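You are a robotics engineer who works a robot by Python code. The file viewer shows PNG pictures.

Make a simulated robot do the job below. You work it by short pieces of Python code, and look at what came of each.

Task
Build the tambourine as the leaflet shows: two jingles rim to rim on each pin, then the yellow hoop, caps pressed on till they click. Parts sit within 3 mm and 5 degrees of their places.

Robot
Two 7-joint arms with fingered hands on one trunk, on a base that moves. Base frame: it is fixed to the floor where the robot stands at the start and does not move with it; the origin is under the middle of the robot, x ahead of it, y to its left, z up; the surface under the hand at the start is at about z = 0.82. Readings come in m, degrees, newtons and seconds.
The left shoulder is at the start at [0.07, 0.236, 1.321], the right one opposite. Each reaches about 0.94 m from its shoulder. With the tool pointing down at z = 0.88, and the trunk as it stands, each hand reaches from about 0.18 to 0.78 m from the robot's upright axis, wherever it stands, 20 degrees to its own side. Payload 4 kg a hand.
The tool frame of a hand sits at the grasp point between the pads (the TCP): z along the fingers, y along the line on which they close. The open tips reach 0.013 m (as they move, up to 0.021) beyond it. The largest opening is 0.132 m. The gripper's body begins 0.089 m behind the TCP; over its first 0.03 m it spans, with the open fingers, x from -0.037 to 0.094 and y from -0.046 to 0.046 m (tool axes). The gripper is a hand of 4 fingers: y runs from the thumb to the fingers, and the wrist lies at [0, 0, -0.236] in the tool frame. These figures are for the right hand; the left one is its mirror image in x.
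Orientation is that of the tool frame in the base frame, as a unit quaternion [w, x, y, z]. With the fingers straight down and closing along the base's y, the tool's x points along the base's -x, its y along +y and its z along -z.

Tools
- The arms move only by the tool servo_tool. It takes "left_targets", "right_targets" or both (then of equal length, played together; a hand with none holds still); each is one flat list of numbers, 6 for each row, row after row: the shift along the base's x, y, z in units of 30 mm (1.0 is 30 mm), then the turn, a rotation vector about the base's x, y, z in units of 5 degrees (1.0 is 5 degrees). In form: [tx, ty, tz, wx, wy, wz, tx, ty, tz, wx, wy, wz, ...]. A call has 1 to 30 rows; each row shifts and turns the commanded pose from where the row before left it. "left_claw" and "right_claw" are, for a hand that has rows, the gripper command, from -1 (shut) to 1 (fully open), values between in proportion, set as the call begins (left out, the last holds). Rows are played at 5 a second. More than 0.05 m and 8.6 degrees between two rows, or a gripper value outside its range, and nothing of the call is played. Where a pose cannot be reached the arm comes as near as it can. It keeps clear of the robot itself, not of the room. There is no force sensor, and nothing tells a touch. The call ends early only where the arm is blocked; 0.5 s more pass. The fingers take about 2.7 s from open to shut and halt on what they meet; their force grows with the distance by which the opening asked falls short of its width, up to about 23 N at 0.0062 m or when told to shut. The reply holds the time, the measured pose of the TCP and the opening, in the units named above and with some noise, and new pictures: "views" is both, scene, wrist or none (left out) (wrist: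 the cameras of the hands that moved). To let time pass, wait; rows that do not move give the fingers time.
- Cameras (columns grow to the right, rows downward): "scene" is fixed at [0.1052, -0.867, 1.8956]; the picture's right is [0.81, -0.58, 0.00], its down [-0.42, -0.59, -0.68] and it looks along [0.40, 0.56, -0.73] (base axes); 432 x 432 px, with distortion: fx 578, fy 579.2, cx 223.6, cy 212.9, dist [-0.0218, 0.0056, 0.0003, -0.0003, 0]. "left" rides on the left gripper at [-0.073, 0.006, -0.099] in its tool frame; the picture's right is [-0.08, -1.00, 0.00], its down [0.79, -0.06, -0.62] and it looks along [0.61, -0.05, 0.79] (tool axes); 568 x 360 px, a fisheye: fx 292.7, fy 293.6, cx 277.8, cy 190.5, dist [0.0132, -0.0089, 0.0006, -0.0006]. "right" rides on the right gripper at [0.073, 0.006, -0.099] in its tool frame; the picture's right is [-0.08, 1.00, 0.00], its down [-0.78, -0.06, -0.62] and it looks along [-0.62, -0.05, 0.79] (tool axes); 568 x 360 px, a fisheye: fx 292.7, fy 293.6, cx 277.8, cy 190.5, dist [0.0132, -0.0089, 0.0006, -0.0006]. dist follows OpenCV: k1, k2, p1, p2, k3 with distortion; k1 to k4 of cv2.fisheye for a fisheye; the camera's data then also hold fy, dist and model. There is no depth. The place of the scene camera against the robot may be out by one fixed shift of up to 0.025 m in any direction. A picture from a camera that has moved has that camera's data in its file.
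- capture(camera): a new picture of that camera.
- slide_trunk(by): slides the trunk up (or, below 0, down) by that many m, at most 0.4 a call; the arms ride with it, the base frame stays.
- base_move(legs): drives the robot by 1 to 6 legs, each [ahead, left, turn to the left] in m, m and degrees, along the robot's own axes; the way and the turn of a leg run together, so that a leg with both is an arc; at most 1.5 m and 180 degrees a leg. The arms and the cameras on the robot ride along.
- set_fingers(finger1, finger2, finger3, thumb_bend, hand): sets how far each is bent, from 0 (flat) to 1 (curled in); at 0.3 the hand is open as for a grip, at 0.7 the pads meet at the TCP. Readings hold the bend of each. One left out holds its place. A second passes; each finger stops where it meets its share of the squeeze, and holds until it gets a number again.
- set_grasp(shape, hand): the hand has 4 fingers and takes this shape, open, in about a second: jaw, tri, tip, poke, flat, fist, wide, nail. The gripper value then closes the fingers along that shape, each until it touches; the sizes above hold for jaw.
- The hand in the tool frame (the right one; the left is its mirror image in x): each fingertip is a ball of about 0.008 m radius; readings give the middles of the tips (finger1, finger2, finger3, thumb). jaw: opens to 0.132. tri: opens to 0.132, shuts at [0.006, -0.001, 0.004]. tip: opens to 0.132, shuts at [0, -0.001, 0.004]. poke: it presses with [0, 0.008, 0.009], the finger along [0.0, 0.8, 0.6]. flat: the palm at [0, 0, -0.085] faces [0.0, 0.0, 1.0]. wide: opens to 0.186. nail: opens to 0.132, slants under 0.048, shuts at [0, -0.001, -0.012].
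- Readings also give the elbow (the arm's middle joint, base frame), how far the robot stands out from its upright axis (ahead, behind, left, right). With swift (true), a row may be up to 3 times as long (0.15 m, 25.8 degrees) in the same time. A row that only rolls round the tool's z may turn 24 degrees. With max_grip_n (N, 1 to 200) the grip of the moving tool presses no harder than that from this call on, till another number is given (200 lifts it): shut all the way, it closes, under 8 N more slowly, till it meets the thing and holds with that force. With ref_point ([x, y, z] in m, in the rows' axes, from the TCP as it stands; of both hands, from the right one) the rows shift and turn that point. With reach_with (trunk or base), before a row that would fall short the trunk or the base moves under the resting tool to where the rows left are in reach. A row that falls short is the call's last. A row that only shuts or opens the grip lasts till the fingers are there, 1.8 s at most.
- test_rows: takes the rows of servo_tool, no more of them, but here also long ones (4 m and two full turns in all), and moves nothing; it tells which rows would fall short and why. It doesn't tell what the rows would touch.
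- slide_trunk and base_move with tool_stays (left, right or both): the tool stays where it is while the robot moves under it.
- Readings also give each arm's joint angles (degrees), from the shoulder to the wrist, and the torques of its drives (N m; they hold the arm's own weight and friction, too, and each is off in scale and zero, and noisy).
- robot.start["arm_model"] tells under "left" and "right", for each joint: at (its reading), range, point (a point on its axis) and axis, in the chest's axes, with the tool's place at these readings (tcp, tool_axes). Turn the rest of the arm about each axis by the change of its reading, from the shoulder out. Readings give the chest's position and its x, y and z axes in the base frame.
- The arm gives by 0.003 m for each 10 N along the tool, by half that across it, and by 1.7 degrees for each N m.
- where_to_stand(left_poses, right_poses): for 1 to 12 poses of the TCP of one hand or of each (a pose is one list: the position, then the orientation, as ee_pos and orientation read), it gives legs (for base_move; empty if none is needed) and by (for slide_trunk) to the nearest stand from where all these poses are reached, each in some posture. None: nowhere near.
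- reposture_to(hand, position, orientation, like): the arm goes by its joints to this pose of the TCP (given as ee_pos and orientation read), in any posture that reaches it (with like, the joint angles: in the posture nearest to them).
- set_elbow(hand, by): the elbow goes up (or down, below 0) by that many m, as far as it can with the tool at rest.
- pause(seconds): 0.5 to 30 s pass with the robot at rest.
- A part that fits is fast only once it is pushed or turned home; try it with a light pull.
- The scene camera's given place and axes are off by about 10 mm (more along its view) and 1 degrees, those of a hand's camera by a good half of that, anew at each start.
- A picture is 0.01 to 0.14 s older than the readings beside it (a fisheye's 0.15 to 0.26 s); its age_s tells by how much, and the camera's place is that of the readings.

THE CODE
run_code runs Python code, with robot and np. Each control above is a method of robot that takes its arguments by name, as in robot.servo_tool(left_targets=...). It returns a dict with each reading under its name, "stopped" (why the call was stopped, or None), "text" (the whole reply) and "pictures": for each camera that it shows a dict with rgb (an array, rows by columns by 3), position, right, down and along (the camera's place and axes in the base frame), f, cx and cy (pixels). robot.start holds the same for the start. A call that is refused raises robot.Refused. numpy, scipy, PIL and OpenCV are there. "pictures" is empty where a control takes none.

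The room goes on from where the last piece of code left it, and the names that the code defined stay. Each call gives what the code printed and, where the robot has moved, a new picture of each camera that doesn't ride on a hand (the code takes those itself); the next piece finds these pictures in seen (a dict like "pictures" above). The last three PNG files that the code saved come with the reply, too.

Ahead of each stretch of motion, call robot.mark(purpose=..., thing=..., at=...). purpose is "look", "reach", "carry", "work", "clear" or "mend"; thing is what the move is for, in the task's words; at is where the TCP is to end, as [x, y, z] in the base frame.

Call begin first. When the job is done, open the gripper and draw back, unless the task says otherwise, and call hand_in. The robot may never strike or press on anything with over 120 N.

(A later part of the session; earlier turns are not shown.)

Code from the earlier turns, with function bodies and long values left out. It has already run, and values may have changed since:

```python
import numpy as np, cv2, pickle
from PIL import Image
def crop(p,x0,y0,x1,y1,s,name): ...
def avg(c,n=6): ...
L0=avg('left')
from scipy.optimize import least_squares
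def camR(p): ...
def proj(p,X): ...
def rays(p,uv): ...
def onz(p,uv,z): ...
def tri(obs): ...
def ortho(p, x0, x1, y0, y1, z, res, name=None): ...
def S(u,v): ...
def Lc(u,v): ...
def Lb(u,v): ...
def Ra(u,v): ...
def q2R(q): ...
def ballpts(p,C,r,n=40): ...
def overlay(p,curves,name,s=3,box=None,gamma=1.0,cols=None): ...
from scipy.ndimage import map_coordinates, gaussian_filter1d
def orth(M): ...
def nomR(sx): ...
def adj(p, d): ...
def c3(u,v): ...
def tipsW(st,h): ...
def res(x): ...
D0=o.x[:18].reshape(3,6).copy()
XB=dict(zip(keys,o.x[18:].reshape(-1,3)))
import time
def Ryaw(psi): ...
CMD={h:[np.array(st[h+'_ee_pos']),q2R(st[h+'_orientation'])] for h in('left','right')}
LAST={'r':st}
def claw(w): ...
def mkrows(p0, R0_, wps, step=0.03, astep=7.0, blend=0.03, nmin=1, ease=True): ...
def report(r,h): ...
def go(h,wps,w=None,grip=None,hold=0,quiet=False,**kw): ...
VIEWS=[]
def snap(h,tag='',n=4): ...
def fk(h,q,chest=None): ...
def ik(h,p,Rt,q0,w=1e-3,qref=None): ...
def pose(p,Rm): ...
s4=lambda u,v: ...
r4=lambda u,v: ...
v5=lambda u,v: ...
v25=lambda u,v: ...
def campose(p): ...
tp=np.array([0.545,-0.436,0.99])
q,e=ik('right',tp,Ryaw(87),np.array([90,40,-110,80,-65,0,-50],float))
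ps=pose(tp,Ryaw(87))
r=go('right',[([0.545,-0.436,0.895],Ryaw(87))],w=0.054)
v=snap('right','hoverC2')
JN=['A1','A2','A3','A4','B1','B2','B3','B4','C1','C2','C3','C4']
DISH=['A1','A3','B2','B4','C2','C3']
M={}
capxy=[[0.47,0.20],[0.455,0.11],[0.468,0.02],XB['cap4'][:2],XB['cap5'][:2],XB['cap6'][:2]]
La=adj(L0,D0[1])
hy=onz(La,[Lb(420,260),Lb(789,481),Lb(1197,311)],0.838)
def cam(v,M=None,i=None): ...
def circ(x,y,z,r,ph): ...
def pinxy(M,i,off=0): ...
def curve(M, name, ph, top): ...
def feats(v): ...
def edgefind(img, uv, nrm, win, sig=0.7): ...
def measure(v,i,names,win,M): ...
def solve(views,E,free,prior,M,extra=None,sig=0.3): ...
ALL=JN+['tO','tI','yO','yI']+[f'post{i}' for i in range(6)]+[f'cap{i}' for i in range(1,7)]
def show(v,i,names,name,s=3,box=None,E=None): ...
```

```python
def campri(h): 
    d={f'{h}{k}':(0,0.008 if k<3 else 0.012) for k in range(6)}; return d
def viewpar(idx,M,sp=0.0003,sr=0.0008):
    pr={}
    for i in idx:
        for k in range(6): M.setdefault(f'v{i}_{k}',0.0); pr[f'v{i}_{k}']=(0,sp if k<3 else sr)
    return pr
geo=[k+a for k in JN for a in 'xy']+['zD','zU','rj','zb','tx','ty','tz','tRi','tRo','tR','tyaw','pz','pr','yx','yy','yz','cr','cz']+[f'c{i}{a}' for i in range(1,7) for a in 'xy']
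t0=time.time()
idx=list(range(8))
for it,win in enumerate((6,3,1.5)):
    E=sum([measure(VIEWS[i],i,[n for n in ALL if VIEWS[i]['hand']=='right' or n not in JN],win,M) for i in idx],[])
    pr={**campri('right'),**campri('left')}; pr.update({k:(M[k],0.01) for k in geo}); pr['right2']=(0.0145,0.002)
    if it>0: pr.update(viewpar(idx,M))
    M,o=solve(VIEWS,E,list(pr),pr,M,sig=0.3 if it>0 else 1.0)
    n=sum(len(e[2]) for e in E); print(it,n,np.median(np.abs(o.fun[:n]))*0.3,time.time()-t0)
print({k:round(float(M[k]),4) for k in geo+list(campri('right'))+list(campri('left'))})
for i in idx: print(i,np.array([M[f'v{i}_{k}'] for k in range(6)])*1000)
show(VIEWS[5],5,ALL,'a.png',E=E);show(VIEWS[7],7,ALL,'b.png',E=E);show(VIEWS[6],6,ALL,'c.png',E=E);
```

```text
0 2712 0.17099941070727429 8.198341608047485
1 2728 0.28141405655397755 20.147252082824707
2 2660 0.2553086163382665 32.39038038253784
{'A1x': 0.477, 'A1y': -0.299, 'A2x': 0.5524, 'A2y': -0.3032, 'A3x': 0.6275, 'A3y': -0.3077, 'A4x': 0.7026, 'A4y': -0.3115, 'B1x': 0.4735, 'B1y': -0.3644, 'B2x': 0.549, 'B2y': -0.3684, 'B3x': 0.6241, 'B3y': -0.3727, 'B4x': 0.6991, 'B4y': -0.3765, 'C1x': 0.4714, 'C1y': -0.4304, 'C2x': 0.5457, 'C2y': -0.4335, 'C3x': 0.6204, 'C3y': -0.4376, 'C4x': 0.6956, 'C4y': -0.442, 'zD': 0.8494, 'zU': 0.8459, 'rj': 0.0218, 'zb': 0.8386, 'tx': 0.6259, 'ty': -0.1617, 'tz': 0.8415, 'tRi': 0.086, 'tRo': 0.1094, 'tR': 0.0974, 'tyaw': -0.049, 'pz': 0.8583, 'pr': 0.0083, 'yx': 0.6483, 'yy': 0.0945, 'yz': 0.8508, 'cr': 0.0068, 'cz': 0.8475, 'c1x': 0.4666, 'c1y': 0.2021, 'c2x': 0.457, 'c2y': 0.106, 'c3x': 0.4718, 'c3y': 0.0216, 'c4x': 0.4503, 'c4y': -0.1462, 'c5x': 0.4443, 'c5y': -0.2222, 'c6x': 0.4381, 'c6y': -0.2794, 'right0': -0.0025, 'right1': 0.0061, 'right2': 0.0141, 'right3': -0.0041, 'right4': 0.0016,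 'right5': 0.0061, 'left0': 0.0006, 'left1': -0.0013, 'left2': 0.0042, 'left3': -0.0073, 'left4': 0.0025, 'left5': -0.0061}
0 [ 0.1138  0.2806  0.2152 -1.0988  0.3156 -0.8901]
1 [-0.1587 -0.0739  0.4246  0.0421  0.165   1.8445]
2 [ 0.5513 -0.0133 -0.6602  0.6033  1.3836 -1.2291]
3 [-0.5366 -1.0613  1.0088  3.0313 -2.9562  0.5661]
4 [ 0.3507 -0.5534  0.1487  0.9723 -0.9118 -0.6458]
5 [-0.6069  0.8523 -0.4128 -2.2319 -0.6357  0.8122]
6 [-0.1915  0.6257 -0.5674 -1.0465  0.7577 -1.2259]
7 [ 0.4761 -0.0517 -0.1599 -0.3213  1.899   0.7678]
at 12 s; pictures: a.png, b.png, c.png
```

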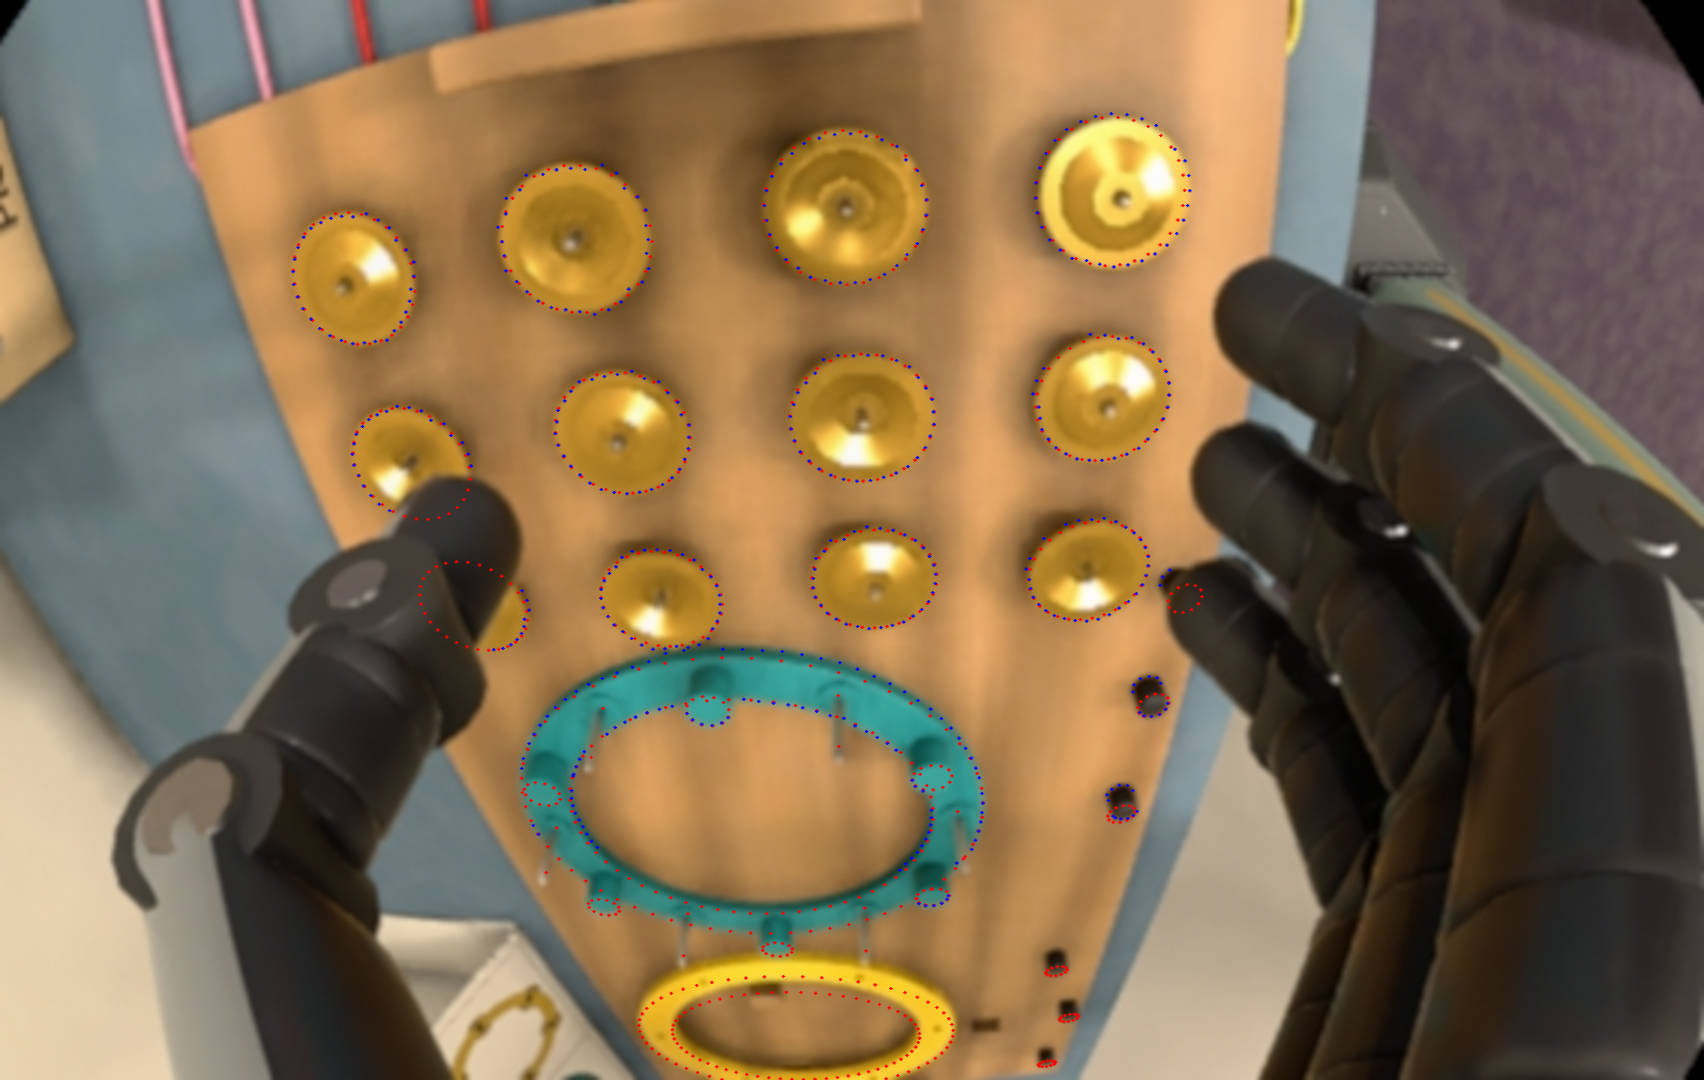

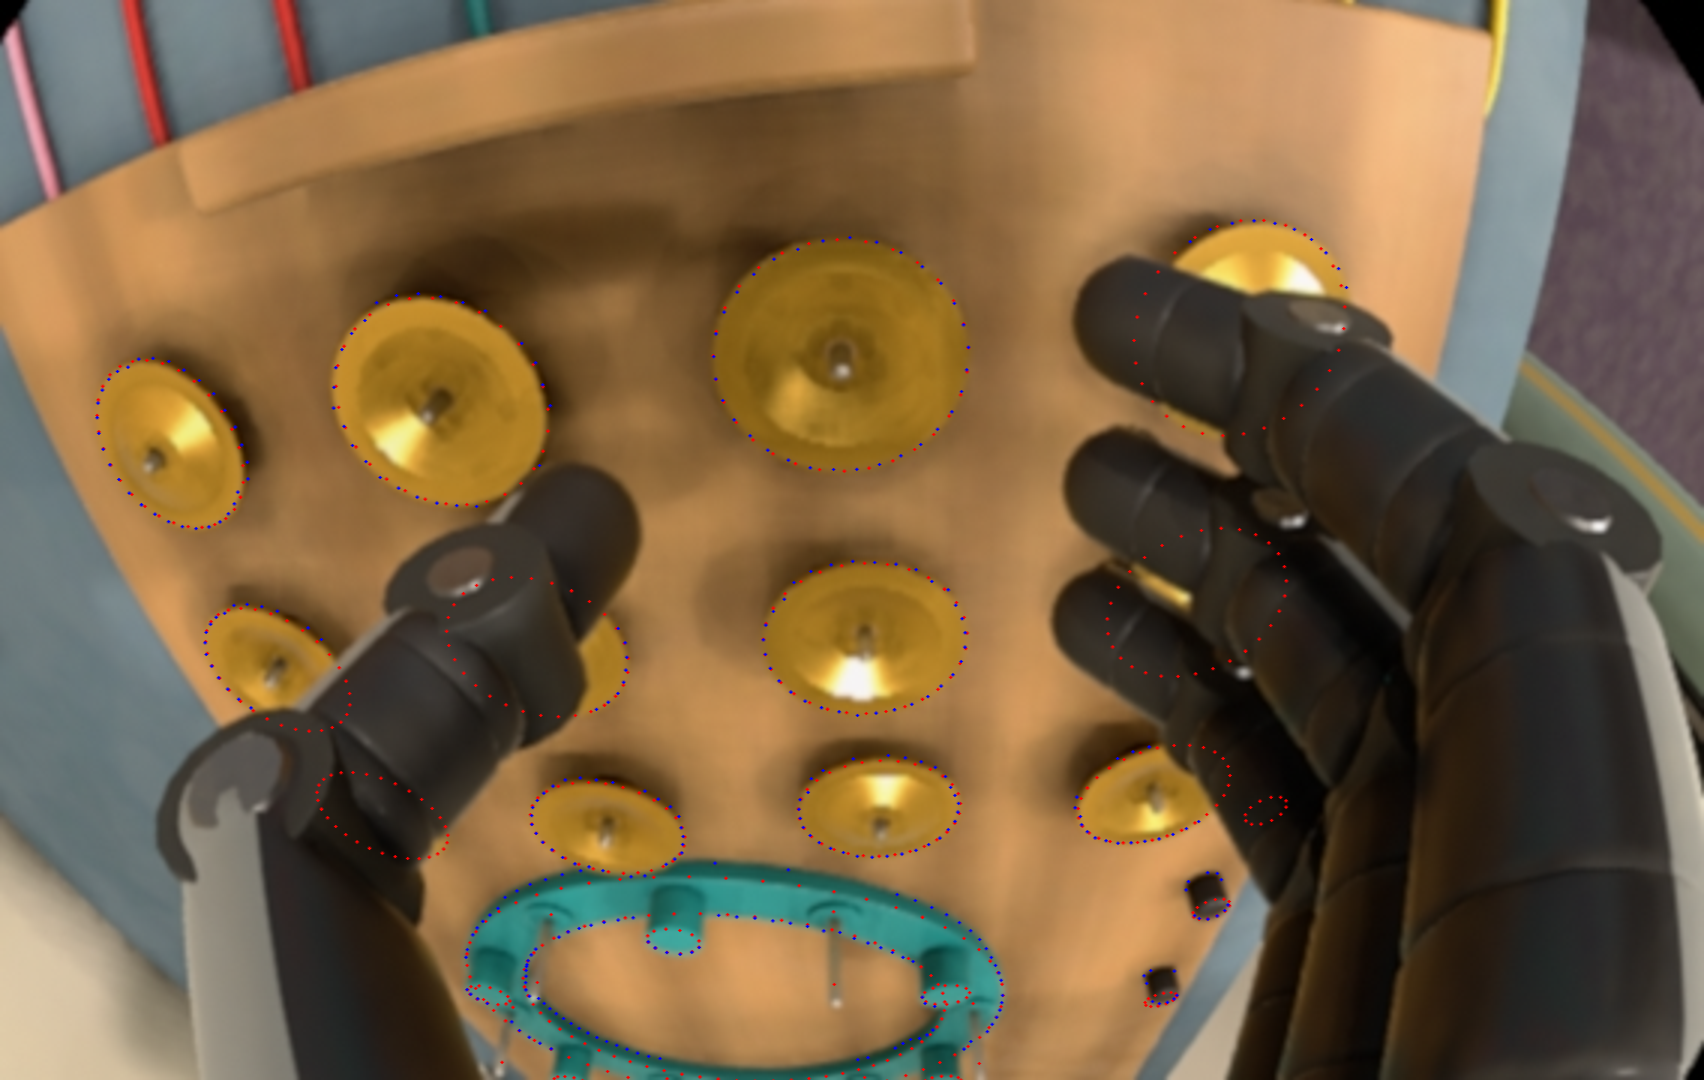

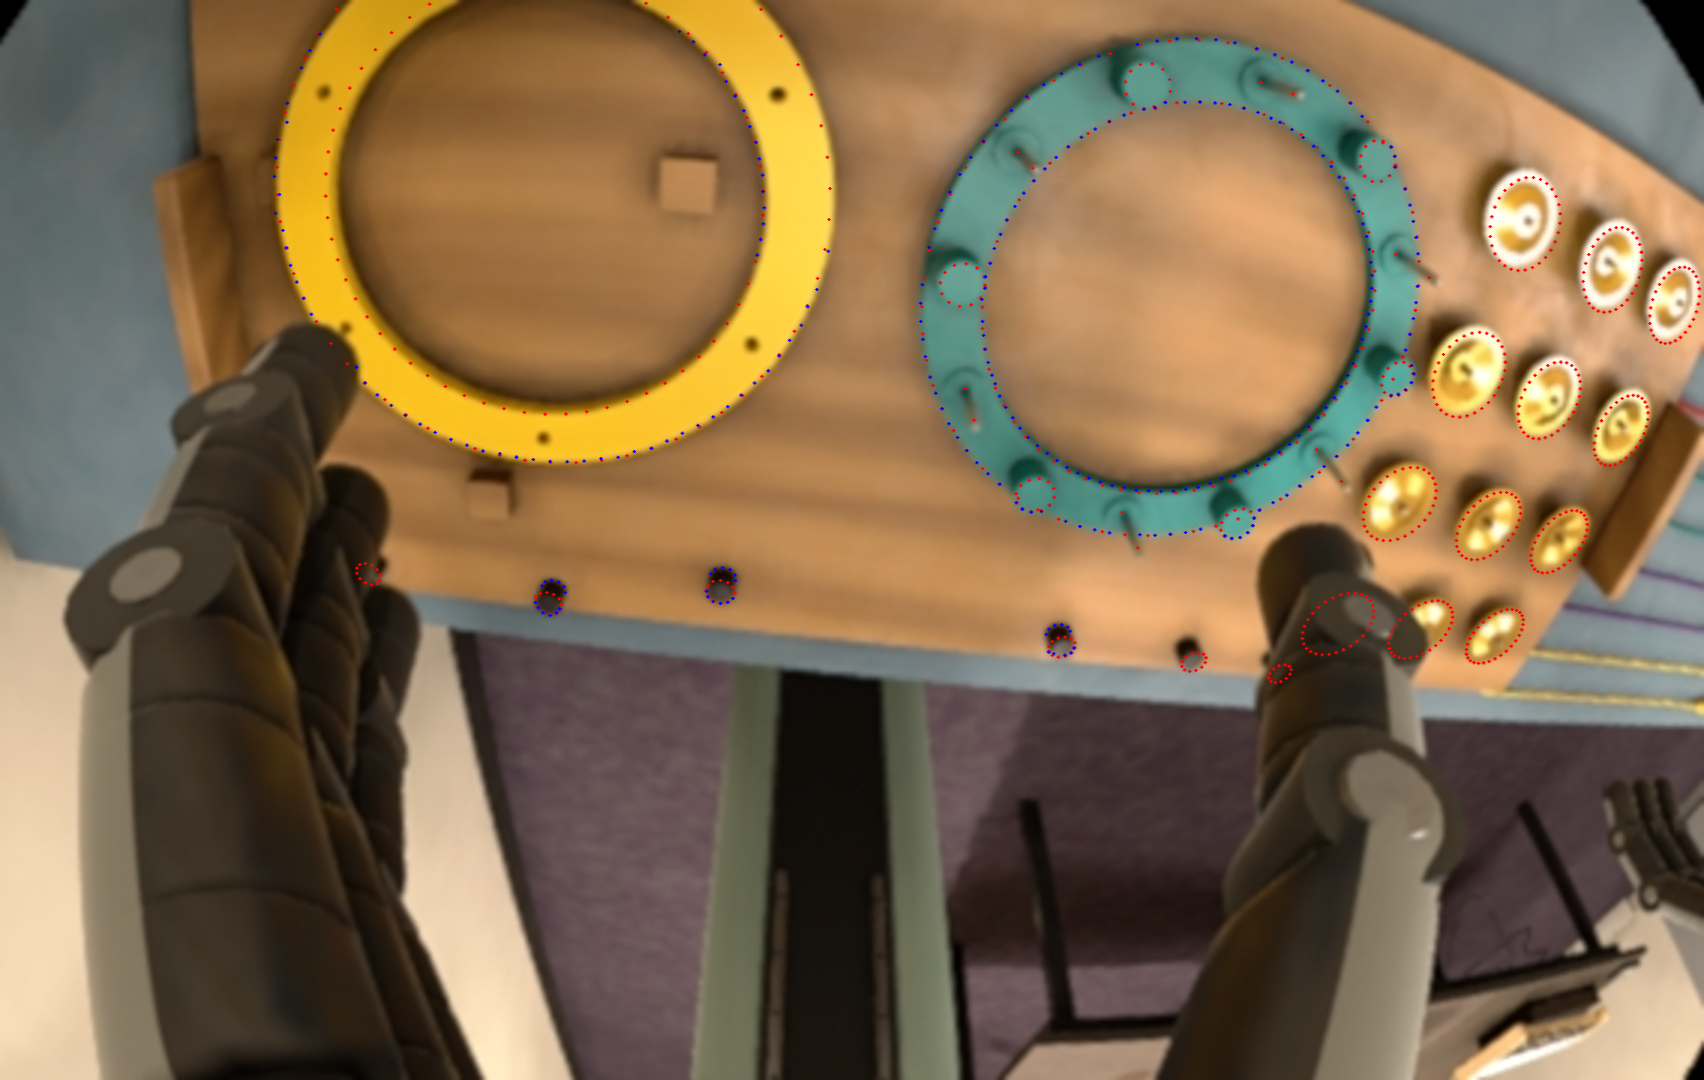

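```python
def tipcurve(M,v,k,ph,c):
    t,Rt=campose(v); h=v['hand']
    C=t+Rt@(v['tips'][k]+np.array([M.get(f'{h}tip{k}{a}',0) for a in 'xyz'])); r=M['ball']
    d=C-c['position']; D=np.linalg.norm(d); d=d/D
    a=Rt@np.array([0,-0.5 if k<3 else 0.5,1.0]); a-=d*(a@d); a/=np.linalg.norm(a); b=np.cross(d,a)
    return C-d*r*r/D+r*np.sqrt(1-(r/D)**2)*(np.outer(np.cos(ph),a)+np.outer(np.sin(ph),b))
M['ball']=0.0075
for k in range(6): M[f'right{k}']=M[f'right{k}']
Mt=dict(M)
for h,i in(('right',2),('left',1)):
    for k in range(6): Mt[f'{h}{k}']=D0[i][k]
ph=np.radians(np.arange(-75,76,10.))
ims=[]
for i in (0,5,7):
    v=VIEWS[i]; c=cam(v,Mt); c2=cam(v,M)
    ims.append(overlay(v,[proj(c,tipcurve(Mt,v,k,ph,c)) for k in range(4)]+[proj(c2,tipcurve(M,v,k,ph,c2)) for k in range(4)],None,s=4,box=(80,70,520,240),gamma=0.6,cols=[(255,0,0)]*4+[(0,0,255)]*4))
Image.fromarray(np.vstack(ims)).save('a.png')
```

```text
at 12 s; pictures: none, as the robot has not moved
```

View /workdir/runs/start0/a.png

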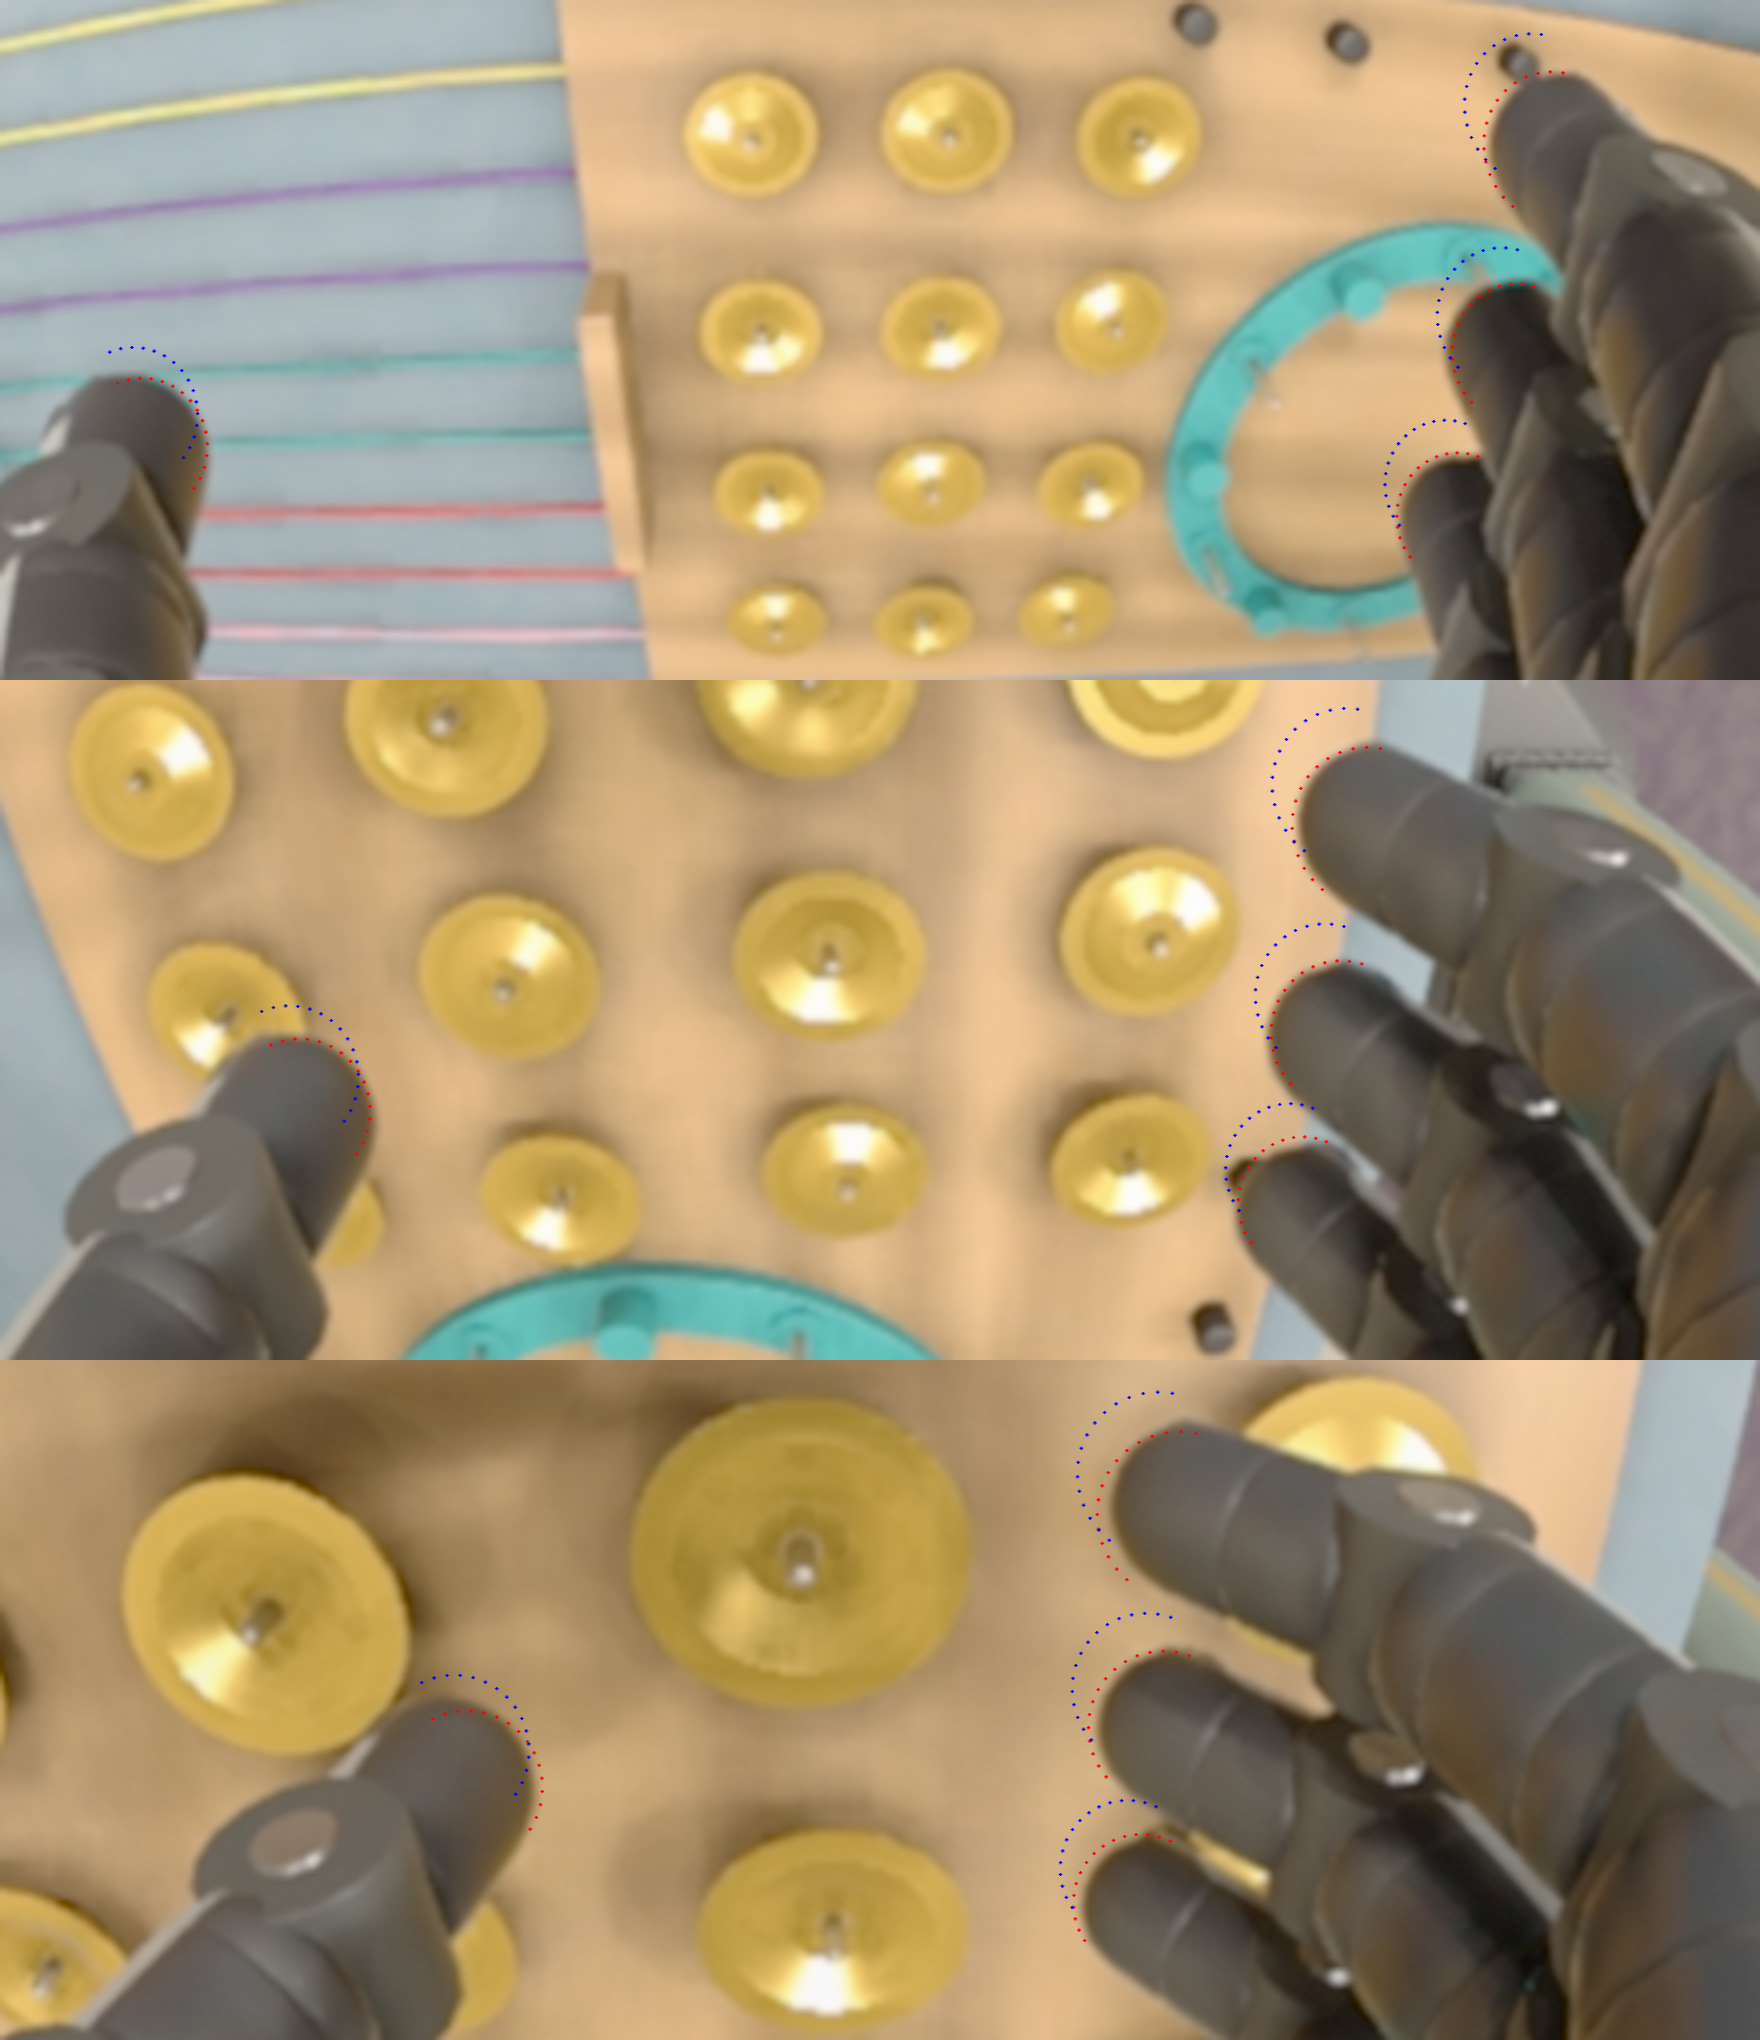

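```python
M=dict(M)
dz=-0.0065
for k in('zD','zU','tz','pz','cz'): M[k]+=dz
M['zb']=0.829; M['yz']=0.839; M['pinz']=0.869; M['cr']=0.006; M['yRi']=0.086; M['yRo']=0.111;M['yx']=0.6485;M['yy']=0.0976
for h in('right','left'):
    v=[w for w in VIEWS if w['hand']==h][0]; d=camR(v)@np.array([0,0,dz])
    for k in range(3): M[f'{h}{k}']+=d[k]
M.update(bx0=0.411,by0=-0.491,byaw=np.radians(-3.1),bw=0.336,bl=0.745)
_curve0=curve
def curve(M,name,ph,top):
    if name=='yO': return circ(M['yx'],M['yy'],M['yz'],M['yRo'],ph)
    if name=='yI': return circ(M['yx'],M['yy'],M['yz'],M['yRi'],ph)
    if name[:3]=='pin': x,y=pinxy(M,int(name[3])); return np.c_[np.full(len(ph),x),np.full(len(ph),y),M['tz']+ph]
    if name[0]=='b':
        ex=np.array([np.cos(M['byaw']),np.sin(M['byaw']),0]); ey=np.array([-ex[1],ex[0],0]); o=np.array([M['bx0'],M['by0'],M['zb']])
        s=ph[:,None]/(2*np.pi)
        return {'bN':o+ey*s*0.74,'bF':o+ex*M['bw']+ey*s*0.74,'bR':o+ex*s*0.335,'bL':o+ey*M['bl']+ex*s*0.335}[name]
    return _curve0(M,name,ph,top)
def feats(v):
    if 'F2' in v: return v['F2']
    a=v['rgb'].astype(np.float32); R_,G,B=a[...,0],a[...,1],a[...,2]
    wood=(R_>110)&(G/np.maximum(R_,1)>0.62)&(G/np.maximum(R_,1)<0.76)&(B/np.maximum(R_,1)>0.3)&(B/np.maximum(R_,1)<0.55)
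    k=np.median(B[wood]/G[wood])
    dark=(a.max(2)<105)&((a.max(2)-a.min(2))<32)
    dark=cv2.morphologyEx(dark.astype(np.uint8),cv2.MORPH_OPEN,np.ones((15,15),np.uint8))
    Y=0.299*R_+0.587*G+0.114*B
    v['F2']=dict(yel=k*G-B,teal=G*1.4-R_,dark=-Y,lum=Y,wood=R_-B,mask=cv2.dilate(dark,np.ones((9,9),np.uint8))); return v['F2']
def ridge(v,uv,nr,hw,win):
    a=v['rgb'].astype(np.float32); t=np.arange(-(hw+win+3),hw+win+3.01,0.25)
    P_=uv[:,None,:]+t[None,:,None]*nr[:,None,:]
    pr=np.stack([map_coordinates(a[...,k],[P_[...,1],P_[...,0]],order=3,mode='nearest') for k in range(3)],-1)
    l,r_=pr[:,:4].mean(1),pr[:,-4:].mean(1); bg=(l+r_)/2; ch=bg-bg.mean(1,keepdims=True); sat=np.linalg.norm(ch,axis=1); ch/=sat[:,None]
    w=(t-t[0])/(t[-1]-t[0]); base=l[:,None,:]*(1-w)[None,:,None]+r_[:,None,:]*w[None,:,None]
    dip=((base-pr)*ch[:,None,:]).sum(2); ds=gaussian_filter1d(dip,max(hw*0.7,0.7)*4,axis=1)
    ds2=ds.copy(); ds2[:,np.abs(t)>win]=-1e9; j=ds2.argmax(1); n=np.arange(len(j))
    a_,b,c=ds[n,j-1],ds[n,j],ds[n,j+1]; den=a_-2*b+c
    ok=(b>=a_)&(b>=c)&(den<0)&(np.linalg.norm(l-r_,axis=1)<28)&(sat>30)&(b>0.15*sat)
    return t[j]+0.25*np.where(ok,0.5*(a_-c)/np.where(den<0,den,-1),0),np.where(ok,b,0)
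def measure(v,i,names,win,M,maxd=0.46):
    c=cam(v,M,i); Fv=feats(v); out=[]; H,W=v['rgb'].shape[:2]
    for name in names:
        ispin=name[:3]=='pin'; istip=name[:3]=='tip'
        n=90 if name in('tO','tI','yO','yI') else 12 if name[0] in 'pc' else 32
        ph=np.arange(n)*2*np.pi/n; top=np.ones(n,bool)
        if istip:
            ph=np.radians(np.arange(-70,71,14.)); top=np.ones(len(ph),bool); k=int(name[3])
            uv=proj(c,tipcurve(M,v,k,ph,c)); ce=proj(c,tipcurve(M,v,k,np.arange(8)*np.pi/4,c)).mean(0); nr=uv-ce; nr/=np.linalg.norm(nr,axis=1)[:,None]
            d,g=edgefind(Fv['dark'],uv,nr,max(win,4)); k=g>8
            if k.sum()>=3: out.append((i,name,ph[k],top[k],uv[k]+d[k,None]*nr[k],nr[k],g[k]))
            continue
        if ispin: ph=np.linspace(0.007,0.028,n)
        X=curve(M,name,ph,top); dv=c['position']-X
        if name[0]=='b': N=np.tile({'bN':[-1,0,0],'bF':[1,0,0],'bR':[0,-1,0],'bL':[0,1,0]}[name],(n,1)).astype(float)
        elif ispin: N=np.cross(dv,[0,0,1]); N/=np.linalg.norm(N,axis=1)[:,None]
        else: N=np.c_[np.cos(ph),np.sin(ph),np.zeros(n)]*(-1 if name[-1]=='I' else 1)
        face=(N*dv).sum(1)/np.linalg.norm(dv,axis=1); top=face<0
        X=curve(M,name,ph,top); uv=proj(c,X); tg=proj(c,curve(M,name,ph+1e-4,top))-uv
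        nr=np.c_[tg[:,1],-tg[:,0]]; nr/=np.linalg.norm(nr,axis=1)[:,None]
        nr*=np.sign((nr*(proj(c,X+N*1e-4)-uv)).sum(1))[:,None]
        ok=(uv[:,0]>8)&(uv[:,0]<W-8)&(uv[:,1]>6)&(uv[:,1]<H-6)&(np.linalg.norm(dv,axis=1)<(maxd if 'hand' in v else 3))
        if 'hand' in v: ok&=np.hypot(uv[:,0]-v['cx'],uv[:,1]-v['cy'])<290
        if name[0] in 't' or name[:4]=='post' or name[:3]=='cap': ok&=top
        if name[0]=='t':
            for k in range(6):
                x,y=pinxy(M,k,30)
                for z in (M['pz'],(M['pz']+M['tz'])/2):
                    pc=proj(c,[x,y,z])[0]; rp=1.2*M['pr']/np.linalg.norm(c['position']-[x,y,z])*c['f']+1.5
                    ok&=np.linalg.norm(uv-pc,axis=1)>rp
        if name[:3]=='cap':
            ok=ok|((uv[:,0]>8)&(uv[:,0]<W-8)&(uv[:,1]>6)&(uv[:,1]<H-6)&(np.linalg.norm(dv,axis=1)<maxd))
        ii=np.where(ok)[0]
        ii=ii[Fv['mask'][uv[ii,1].astype(int),uv[ii,0].astype(int)]==0]
        if len(ii)<3: continue
        if ispin:
            d,g=ridge(v,uv[ii],nr[ii],0.0015/np.linalg.norm(dv[0])*c['f'],win); k=g>0
        else:
            f='teal' if name[0] in 'tp' else 'dark' if name[0]=='c' else 'wood' if name[0]=='b' else 'lum' if name[0]=='y' else 'yel'
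            d,g=edgefind(Fv[f],uv[ii],nr[ii],win)
            k=g>{'teal':14,'dark':10,'yel':4.5,'wood':12,'lum':7}[f]
        if k.sum()>=3: out.append((i,name,ph[ii][k],top[ii][k],uv[ii][k]+d[k,None]*nr[ii][k],nr[ii][k],g[k]))
    return out
def resid(views,E,m):
    byv={}; r=[None]*len(E)
    for j,e in enumerate(E): byv.setdefault(e[0],[]).append(j)
    for i,js in byv.items():
        c=cam(views[i],m,i)
        Xs=[tipcurve(m,views[i],int(E[j][1][3]),E[j][2],c) if E[j][1][:3]=='tip' else curve(m,E[j][1],E[j][2],E[j][3]) for j in js]
        uv=proj(c,np.vstack(Xs)); a=0
        for j,X in zip(js,Xs): r[j]=((uv[a:a+len(X)]-E[j][4])*E[j][5]).sum(1); a+=len(X)
    return r
def solve(views,E,prior,M,extra=None,sig=0.35,nfev=8):
    free=list(prior); x0=np.array([M[k] for k in free])
    sg=np.concatenate([np.full(len(e[2]),3.0 if e[1][:3]=='tip' else sig*2 if e[1][0] in 'bc' else sig) for e in E])
    def f(x):
        m=dict(M); m.update(zip(free,x)); r=np.concatenate(resid(views,E,m))/sg
        r=np.sign(r)*np.sqrt(2.25*np.log1p(r*r/2.25))
        return np.r_[r,[(m[k]-mu)/s for k,(mu,s) in prior.items()],extra(m) if extra else []]
    o=least_squares(f,x0,x_scale=1e-3,max_nfev=nfev); m=dict(M); m.update(zip(free,o.x)); return m,o
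TIPS=[f'tip{k}' for k in range(4)]; PINS=[f'pin{k}' for k in range(6)]; BRD=['bN','bF','bR','bL']
geo2=geo+['yRi','yRo','bx0','by0','byaw','bw','bl','ball']
t0=time.time()
for it,win in enumerate((3,2,1.5)):
    E=sum([measure(VIEWS[i],i,[n for n in ALL+PINS+BRD+(TIPS if i not in(3,4,2) else []) if VIEWS[i]['hand']=='right' or n[0] not in 'BC'],win,M) for i in idx],[])
    pr={**campri('right'),**campri('left')}; pr.update({k:(M[k],0.01) for k in geo2}); pr['ball']=(0.0073,0.0003)
    pr.update(viewpar(idx,M,0.0002,0.0005))
    M,o=solve(VIEWS,E,pr,M)
    n=sum(len(e[2]) for e in E); print(it,n,np.median(np.abs(o.fun[:n]))*0.35,time.time()-t0)
print({k:round(float(M[k]),4) for k in geo2+list(campri('right'))+list(campri('left'))})
for i in idx: print(i,np.array([M[f'v{i}_{k}'] for k in range(6)])*1000)
rs=resid(VIEWS,E,M)
for i in idx: print(i,' '.join(f"{e[1]}:{np.median(r):.1f}/{1.48*np.median(np.abs(r-np.median(r))):.1f}" for e,r in zip(E,rs) if e[0]==i))
show(VIEWS[5],5,ALL,'a.png',E=E);show(VIEWS[6],6,ALL,'c.png',E=E);
```

```text
0 2851 0.22650348235502168 19.123780488967896
1 2940 0.20831676306192023 35.988722801208496
2 2885 0.1962539793397381 52.18990683555603
{'A1x': 0.4768, 'A1y': -0.2997, 'A2x': 0.5524, 'A2y': -0.3036, 'A3x': 0.6281, 'A3y': -0.3075, 'A4x': 0.7025, 'A4y': -0.3115, 'B1x': 0.4737, 'B1y': -0.3653, 'B2x': 0.5495, 'B2y': -0.3688, 'B3x': 0.6248, 'B3y': -0.3728, 'B4x': 0.7007, 'B4y': -0.376, 'C1x': 0.4716, 'C1y': -0.4316, 'C2x': 0.5463, 'C2y': -0.4341, 'C3x': 0.6218, 'C3y': -0.4377, 'C4x': 0.6973, 'C4y': -0.4419, 'zD': 0.8432, 'zU': 0.8401, 'rj': 0.0218, 'zb': 0.8279, 'tx': 0.6261, 'ty': -0.1606, 'tz': 0.8354, 'tRi': 0.0863, 'tRo': 0.1099, 'tR': 0.0982, 'tyaw': -0.047, 'pz': 0.852, 'pr': 0.0084, 'yx': 0.6473, 'yy': 0.0972, 'yz': 0.8398, 'cr': 0.0061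, 'cz': 0.8403, 'c1x': 0.4639, 'c1y': 0.2059, 'c2x': 0.4544, 'c2y': 0.1087, 'c3x': 0.4693, 'c3y': 0.0234, 'c4x': 0.4473, 'c4y': -0.1465, 'c5x': 0.4435, 'c5y': -0.2209, 'c6x': 0.4378, 'c6y': -0.2788, 'yRi': 0.0874, 'yRo': 0.1115, 'bx0': 0.4113, 'by0': -0.4906, 'byaw': -0.0493, 'bw': 0.3396, 'bl': 0.745, 'ball': 0.0071, 'right0': -0.0029, 'right1': 0.0021, 'right2': 0.018, 'right3': -0.0056, 'right4': 0.0016, 'right5': 0.0006, 'left0': -0.0023, 'left1': -0.005, 'left2': 0.0079, 'left3': -0.0078, 'left4': 0.0055, 'left5': -0.0046}
0 [ 0.0994  0.5111 -0.0507 -1.4561  0.2864 -0.2403]
1 [ 0.0747  0.2908  0.1812 -0.234  -0.5826  0.6042]
2 [ 0.6292 -0.2063 -0.4565  0.0823  1.8201 -0.6831]
3 [-0.7351 -0.8121  0.9514  1.7616 -2.244   0.1846]
4 [ 0.1461 -0.7513  0.136   1.118  -0.2186  0.1199]
5 [-0.4137  0.7257 -0.5141 -1.4524 -0.9904  0.0164]
6 [-0.2221  0.4575 -0.3122 -0.8976  0.8107 -0.7321]
7 [ 0.4187 -0.2176  0.0811  1.0552  1.1306  0.7234]
0 A1:0.0/0.4 A2:0.1/0.3 B1:0.0/0.5 B2:-0.0/0.4 C1:0.2/0.7 C2:-0.0/0.6 C3:-1.1/0.4 cap5:0.0/0.4 cap6:-0.1/0.5 bN:-0.2/0.1 bR:-0.0/0.1 tip0:0.5/3.9 tip1:-1.4/2.3 tip2:-0.2/1.0 tip3:-0.3/1.1
1 tO:-0.0/0.2 tI:0.1/0.2 yO:0.1/0.3 yI:0.1/0.3 post1:0.1/0.2 post3:-0.0/0.2 post4:-0.2/0.2 cap1:0.1/0.1 cap2:-0.0/0.2 cap3:-0.2/0.3 cap4:0.0/0.3 pin2:0.0/0.0 pin5:-0.2/0.0 bN:-0.1/0.1 tip0:0.5/1.0 tip1:-2.1/0.8 tip2:0.5/1.4
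2 A1:-0.1/0.4 A2:0.0/0.4 A3:-0.1/0.9 A4:-0.3/0.5 B1:0.0/0.4 B2:0.1/0.6 B3:0.0/0.4 B4:-0.1/0.5 C1:-0.2/1.0 C2:-0.3/0.8 C3:-0.7/1.0 tO:-0.1/0.0 tI:0.2/0.1 post3:0.1/0.0 post4:0.3/0.1 post5:0.3/0.1 cap6:-0.4/0.2 pin2:0.1/0.2 pin4:0.1/0.2 pin5:0.5/0.2 bN:-0.0/0.0 bF:0.3/0.0 bR:-0.1/0.2
3 A1:-0.3/0.4 A2:-0.1/0.3 A3:-0.3/0.6 A4:-0.3/0.6 B1:-0.3/0.5 B2:-0.1/0.3 B3:-0.1/0.3 B4:0.1/0.6 C1:-1.0/0.4 C2:0.2/0.7 C3:0.4/0.8 C4:-0.2/0.4 tI:-0.2/0.1 post4:-0.2/0.2 post5:0.1/0.0 cap6:-0.1/0.5 bN:-0.2/0.1 bF:-0.0/0.1 bR:-0.9/1.1
4 A2:0.1/0.1 A3:0.9/0.4 A4:0.9/0.2 tO:-0.0/0.1 tI:0.1/0.1 yO:-0.1/0.5 yI:0.0/0.3 post0:-0.3/0.5 post1:-0.5/0.1 post2:0.0/0.3 post3:0.1/0.1 post4:-0.1/0.2 post5:0.1/0.0 cap2:0.1/0.1 cap3:-0.1/0.2 cap4:0.1/0.1 pin0:0.0/0.1 pin1:0.2/0.0 pin2:-0.1/0.1 bN:0.3/0.1 bF:-0.5/0.1
5 A1:-0.1/0.2 A2:0.0/0.3 A3:-0.2/0.6 A4:-0.2/0.7 B1:0.1/0.3 B2:0.0/0.2 B3:0.1/0.4 B4:-0.1/0.9 C1:-1.0/0.4 C2:0.4/0.4 C3:0.2/0.8 C4:0.2/0.6 tO:-0.0/0.1 tI:0.0/0.1 post2:0.2/0.1 post3:-0.0/0.2 post4:0.1/0.2 cap4:0.2/0.1 cap5:0.1/0.2 cap6:0.2/0.0 pin0:0.2/0.1 bN:0.1/0.1 bF:0.3/0.0 bR:0.1/0.1 tip0:0.2/2.7 tip1:0.3/2.6 tip2:1.2/2.2 tip3:0.2/1.0
6 A2:0.0/0.0 A3:1.0/0.8 A4:0.6/0.3 tO:0.1/0.2 tI:-0.0/0.2 yO:-0.1/0.6 yI:-0.0/0.3 post0:-0.3/0.4 post1:-0.5/0.2 post2:0.0/0.2 post3:0.2/0.1 post4:-0.0/0.2 post5:0.4/0.1 cap2:0.1/0.1 cap3:0.1/0.1 cap4:0.2/0.2 pin0:-0.0/0.1 pin1:-0.2/0.1 pin2:-0.0/0.1 pin3:0.1/0.3 bN:0.1/0.1 bF:-0.1/0.1 tip0:1.1/1.4 tip1:-1.7/0.6 tip2:1.0/1.2
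7 A1:-0.0/0.4 A2:0.1/0.3 A3:-0.3/0.8 B2:-0.1/0.4 B3:0.1/0.1 B4:-0.2/0.6 C1:0.1/0.3 C2:0.1/0.3 C3:-0.1/0.7 C4:-0.1/0.3 tO:0.0/0.1 tI:-0.2/0.2 post3:-0.4/0.1 post4:-0.3/0.1 post5:0.1/0.2 cap4:0.2/0.1 cap5:0.1/0.3 pin0:0.1/0.2 pin3:0.0/0.2 bN:0.2/0.2 bF:0.1/0.1 bR:0.3/0.1 tip0:1.6/2.0 tip1:2.6/0.8 tip2:2.1/1.6
at 12 s; pictures: a.png, c.png
```

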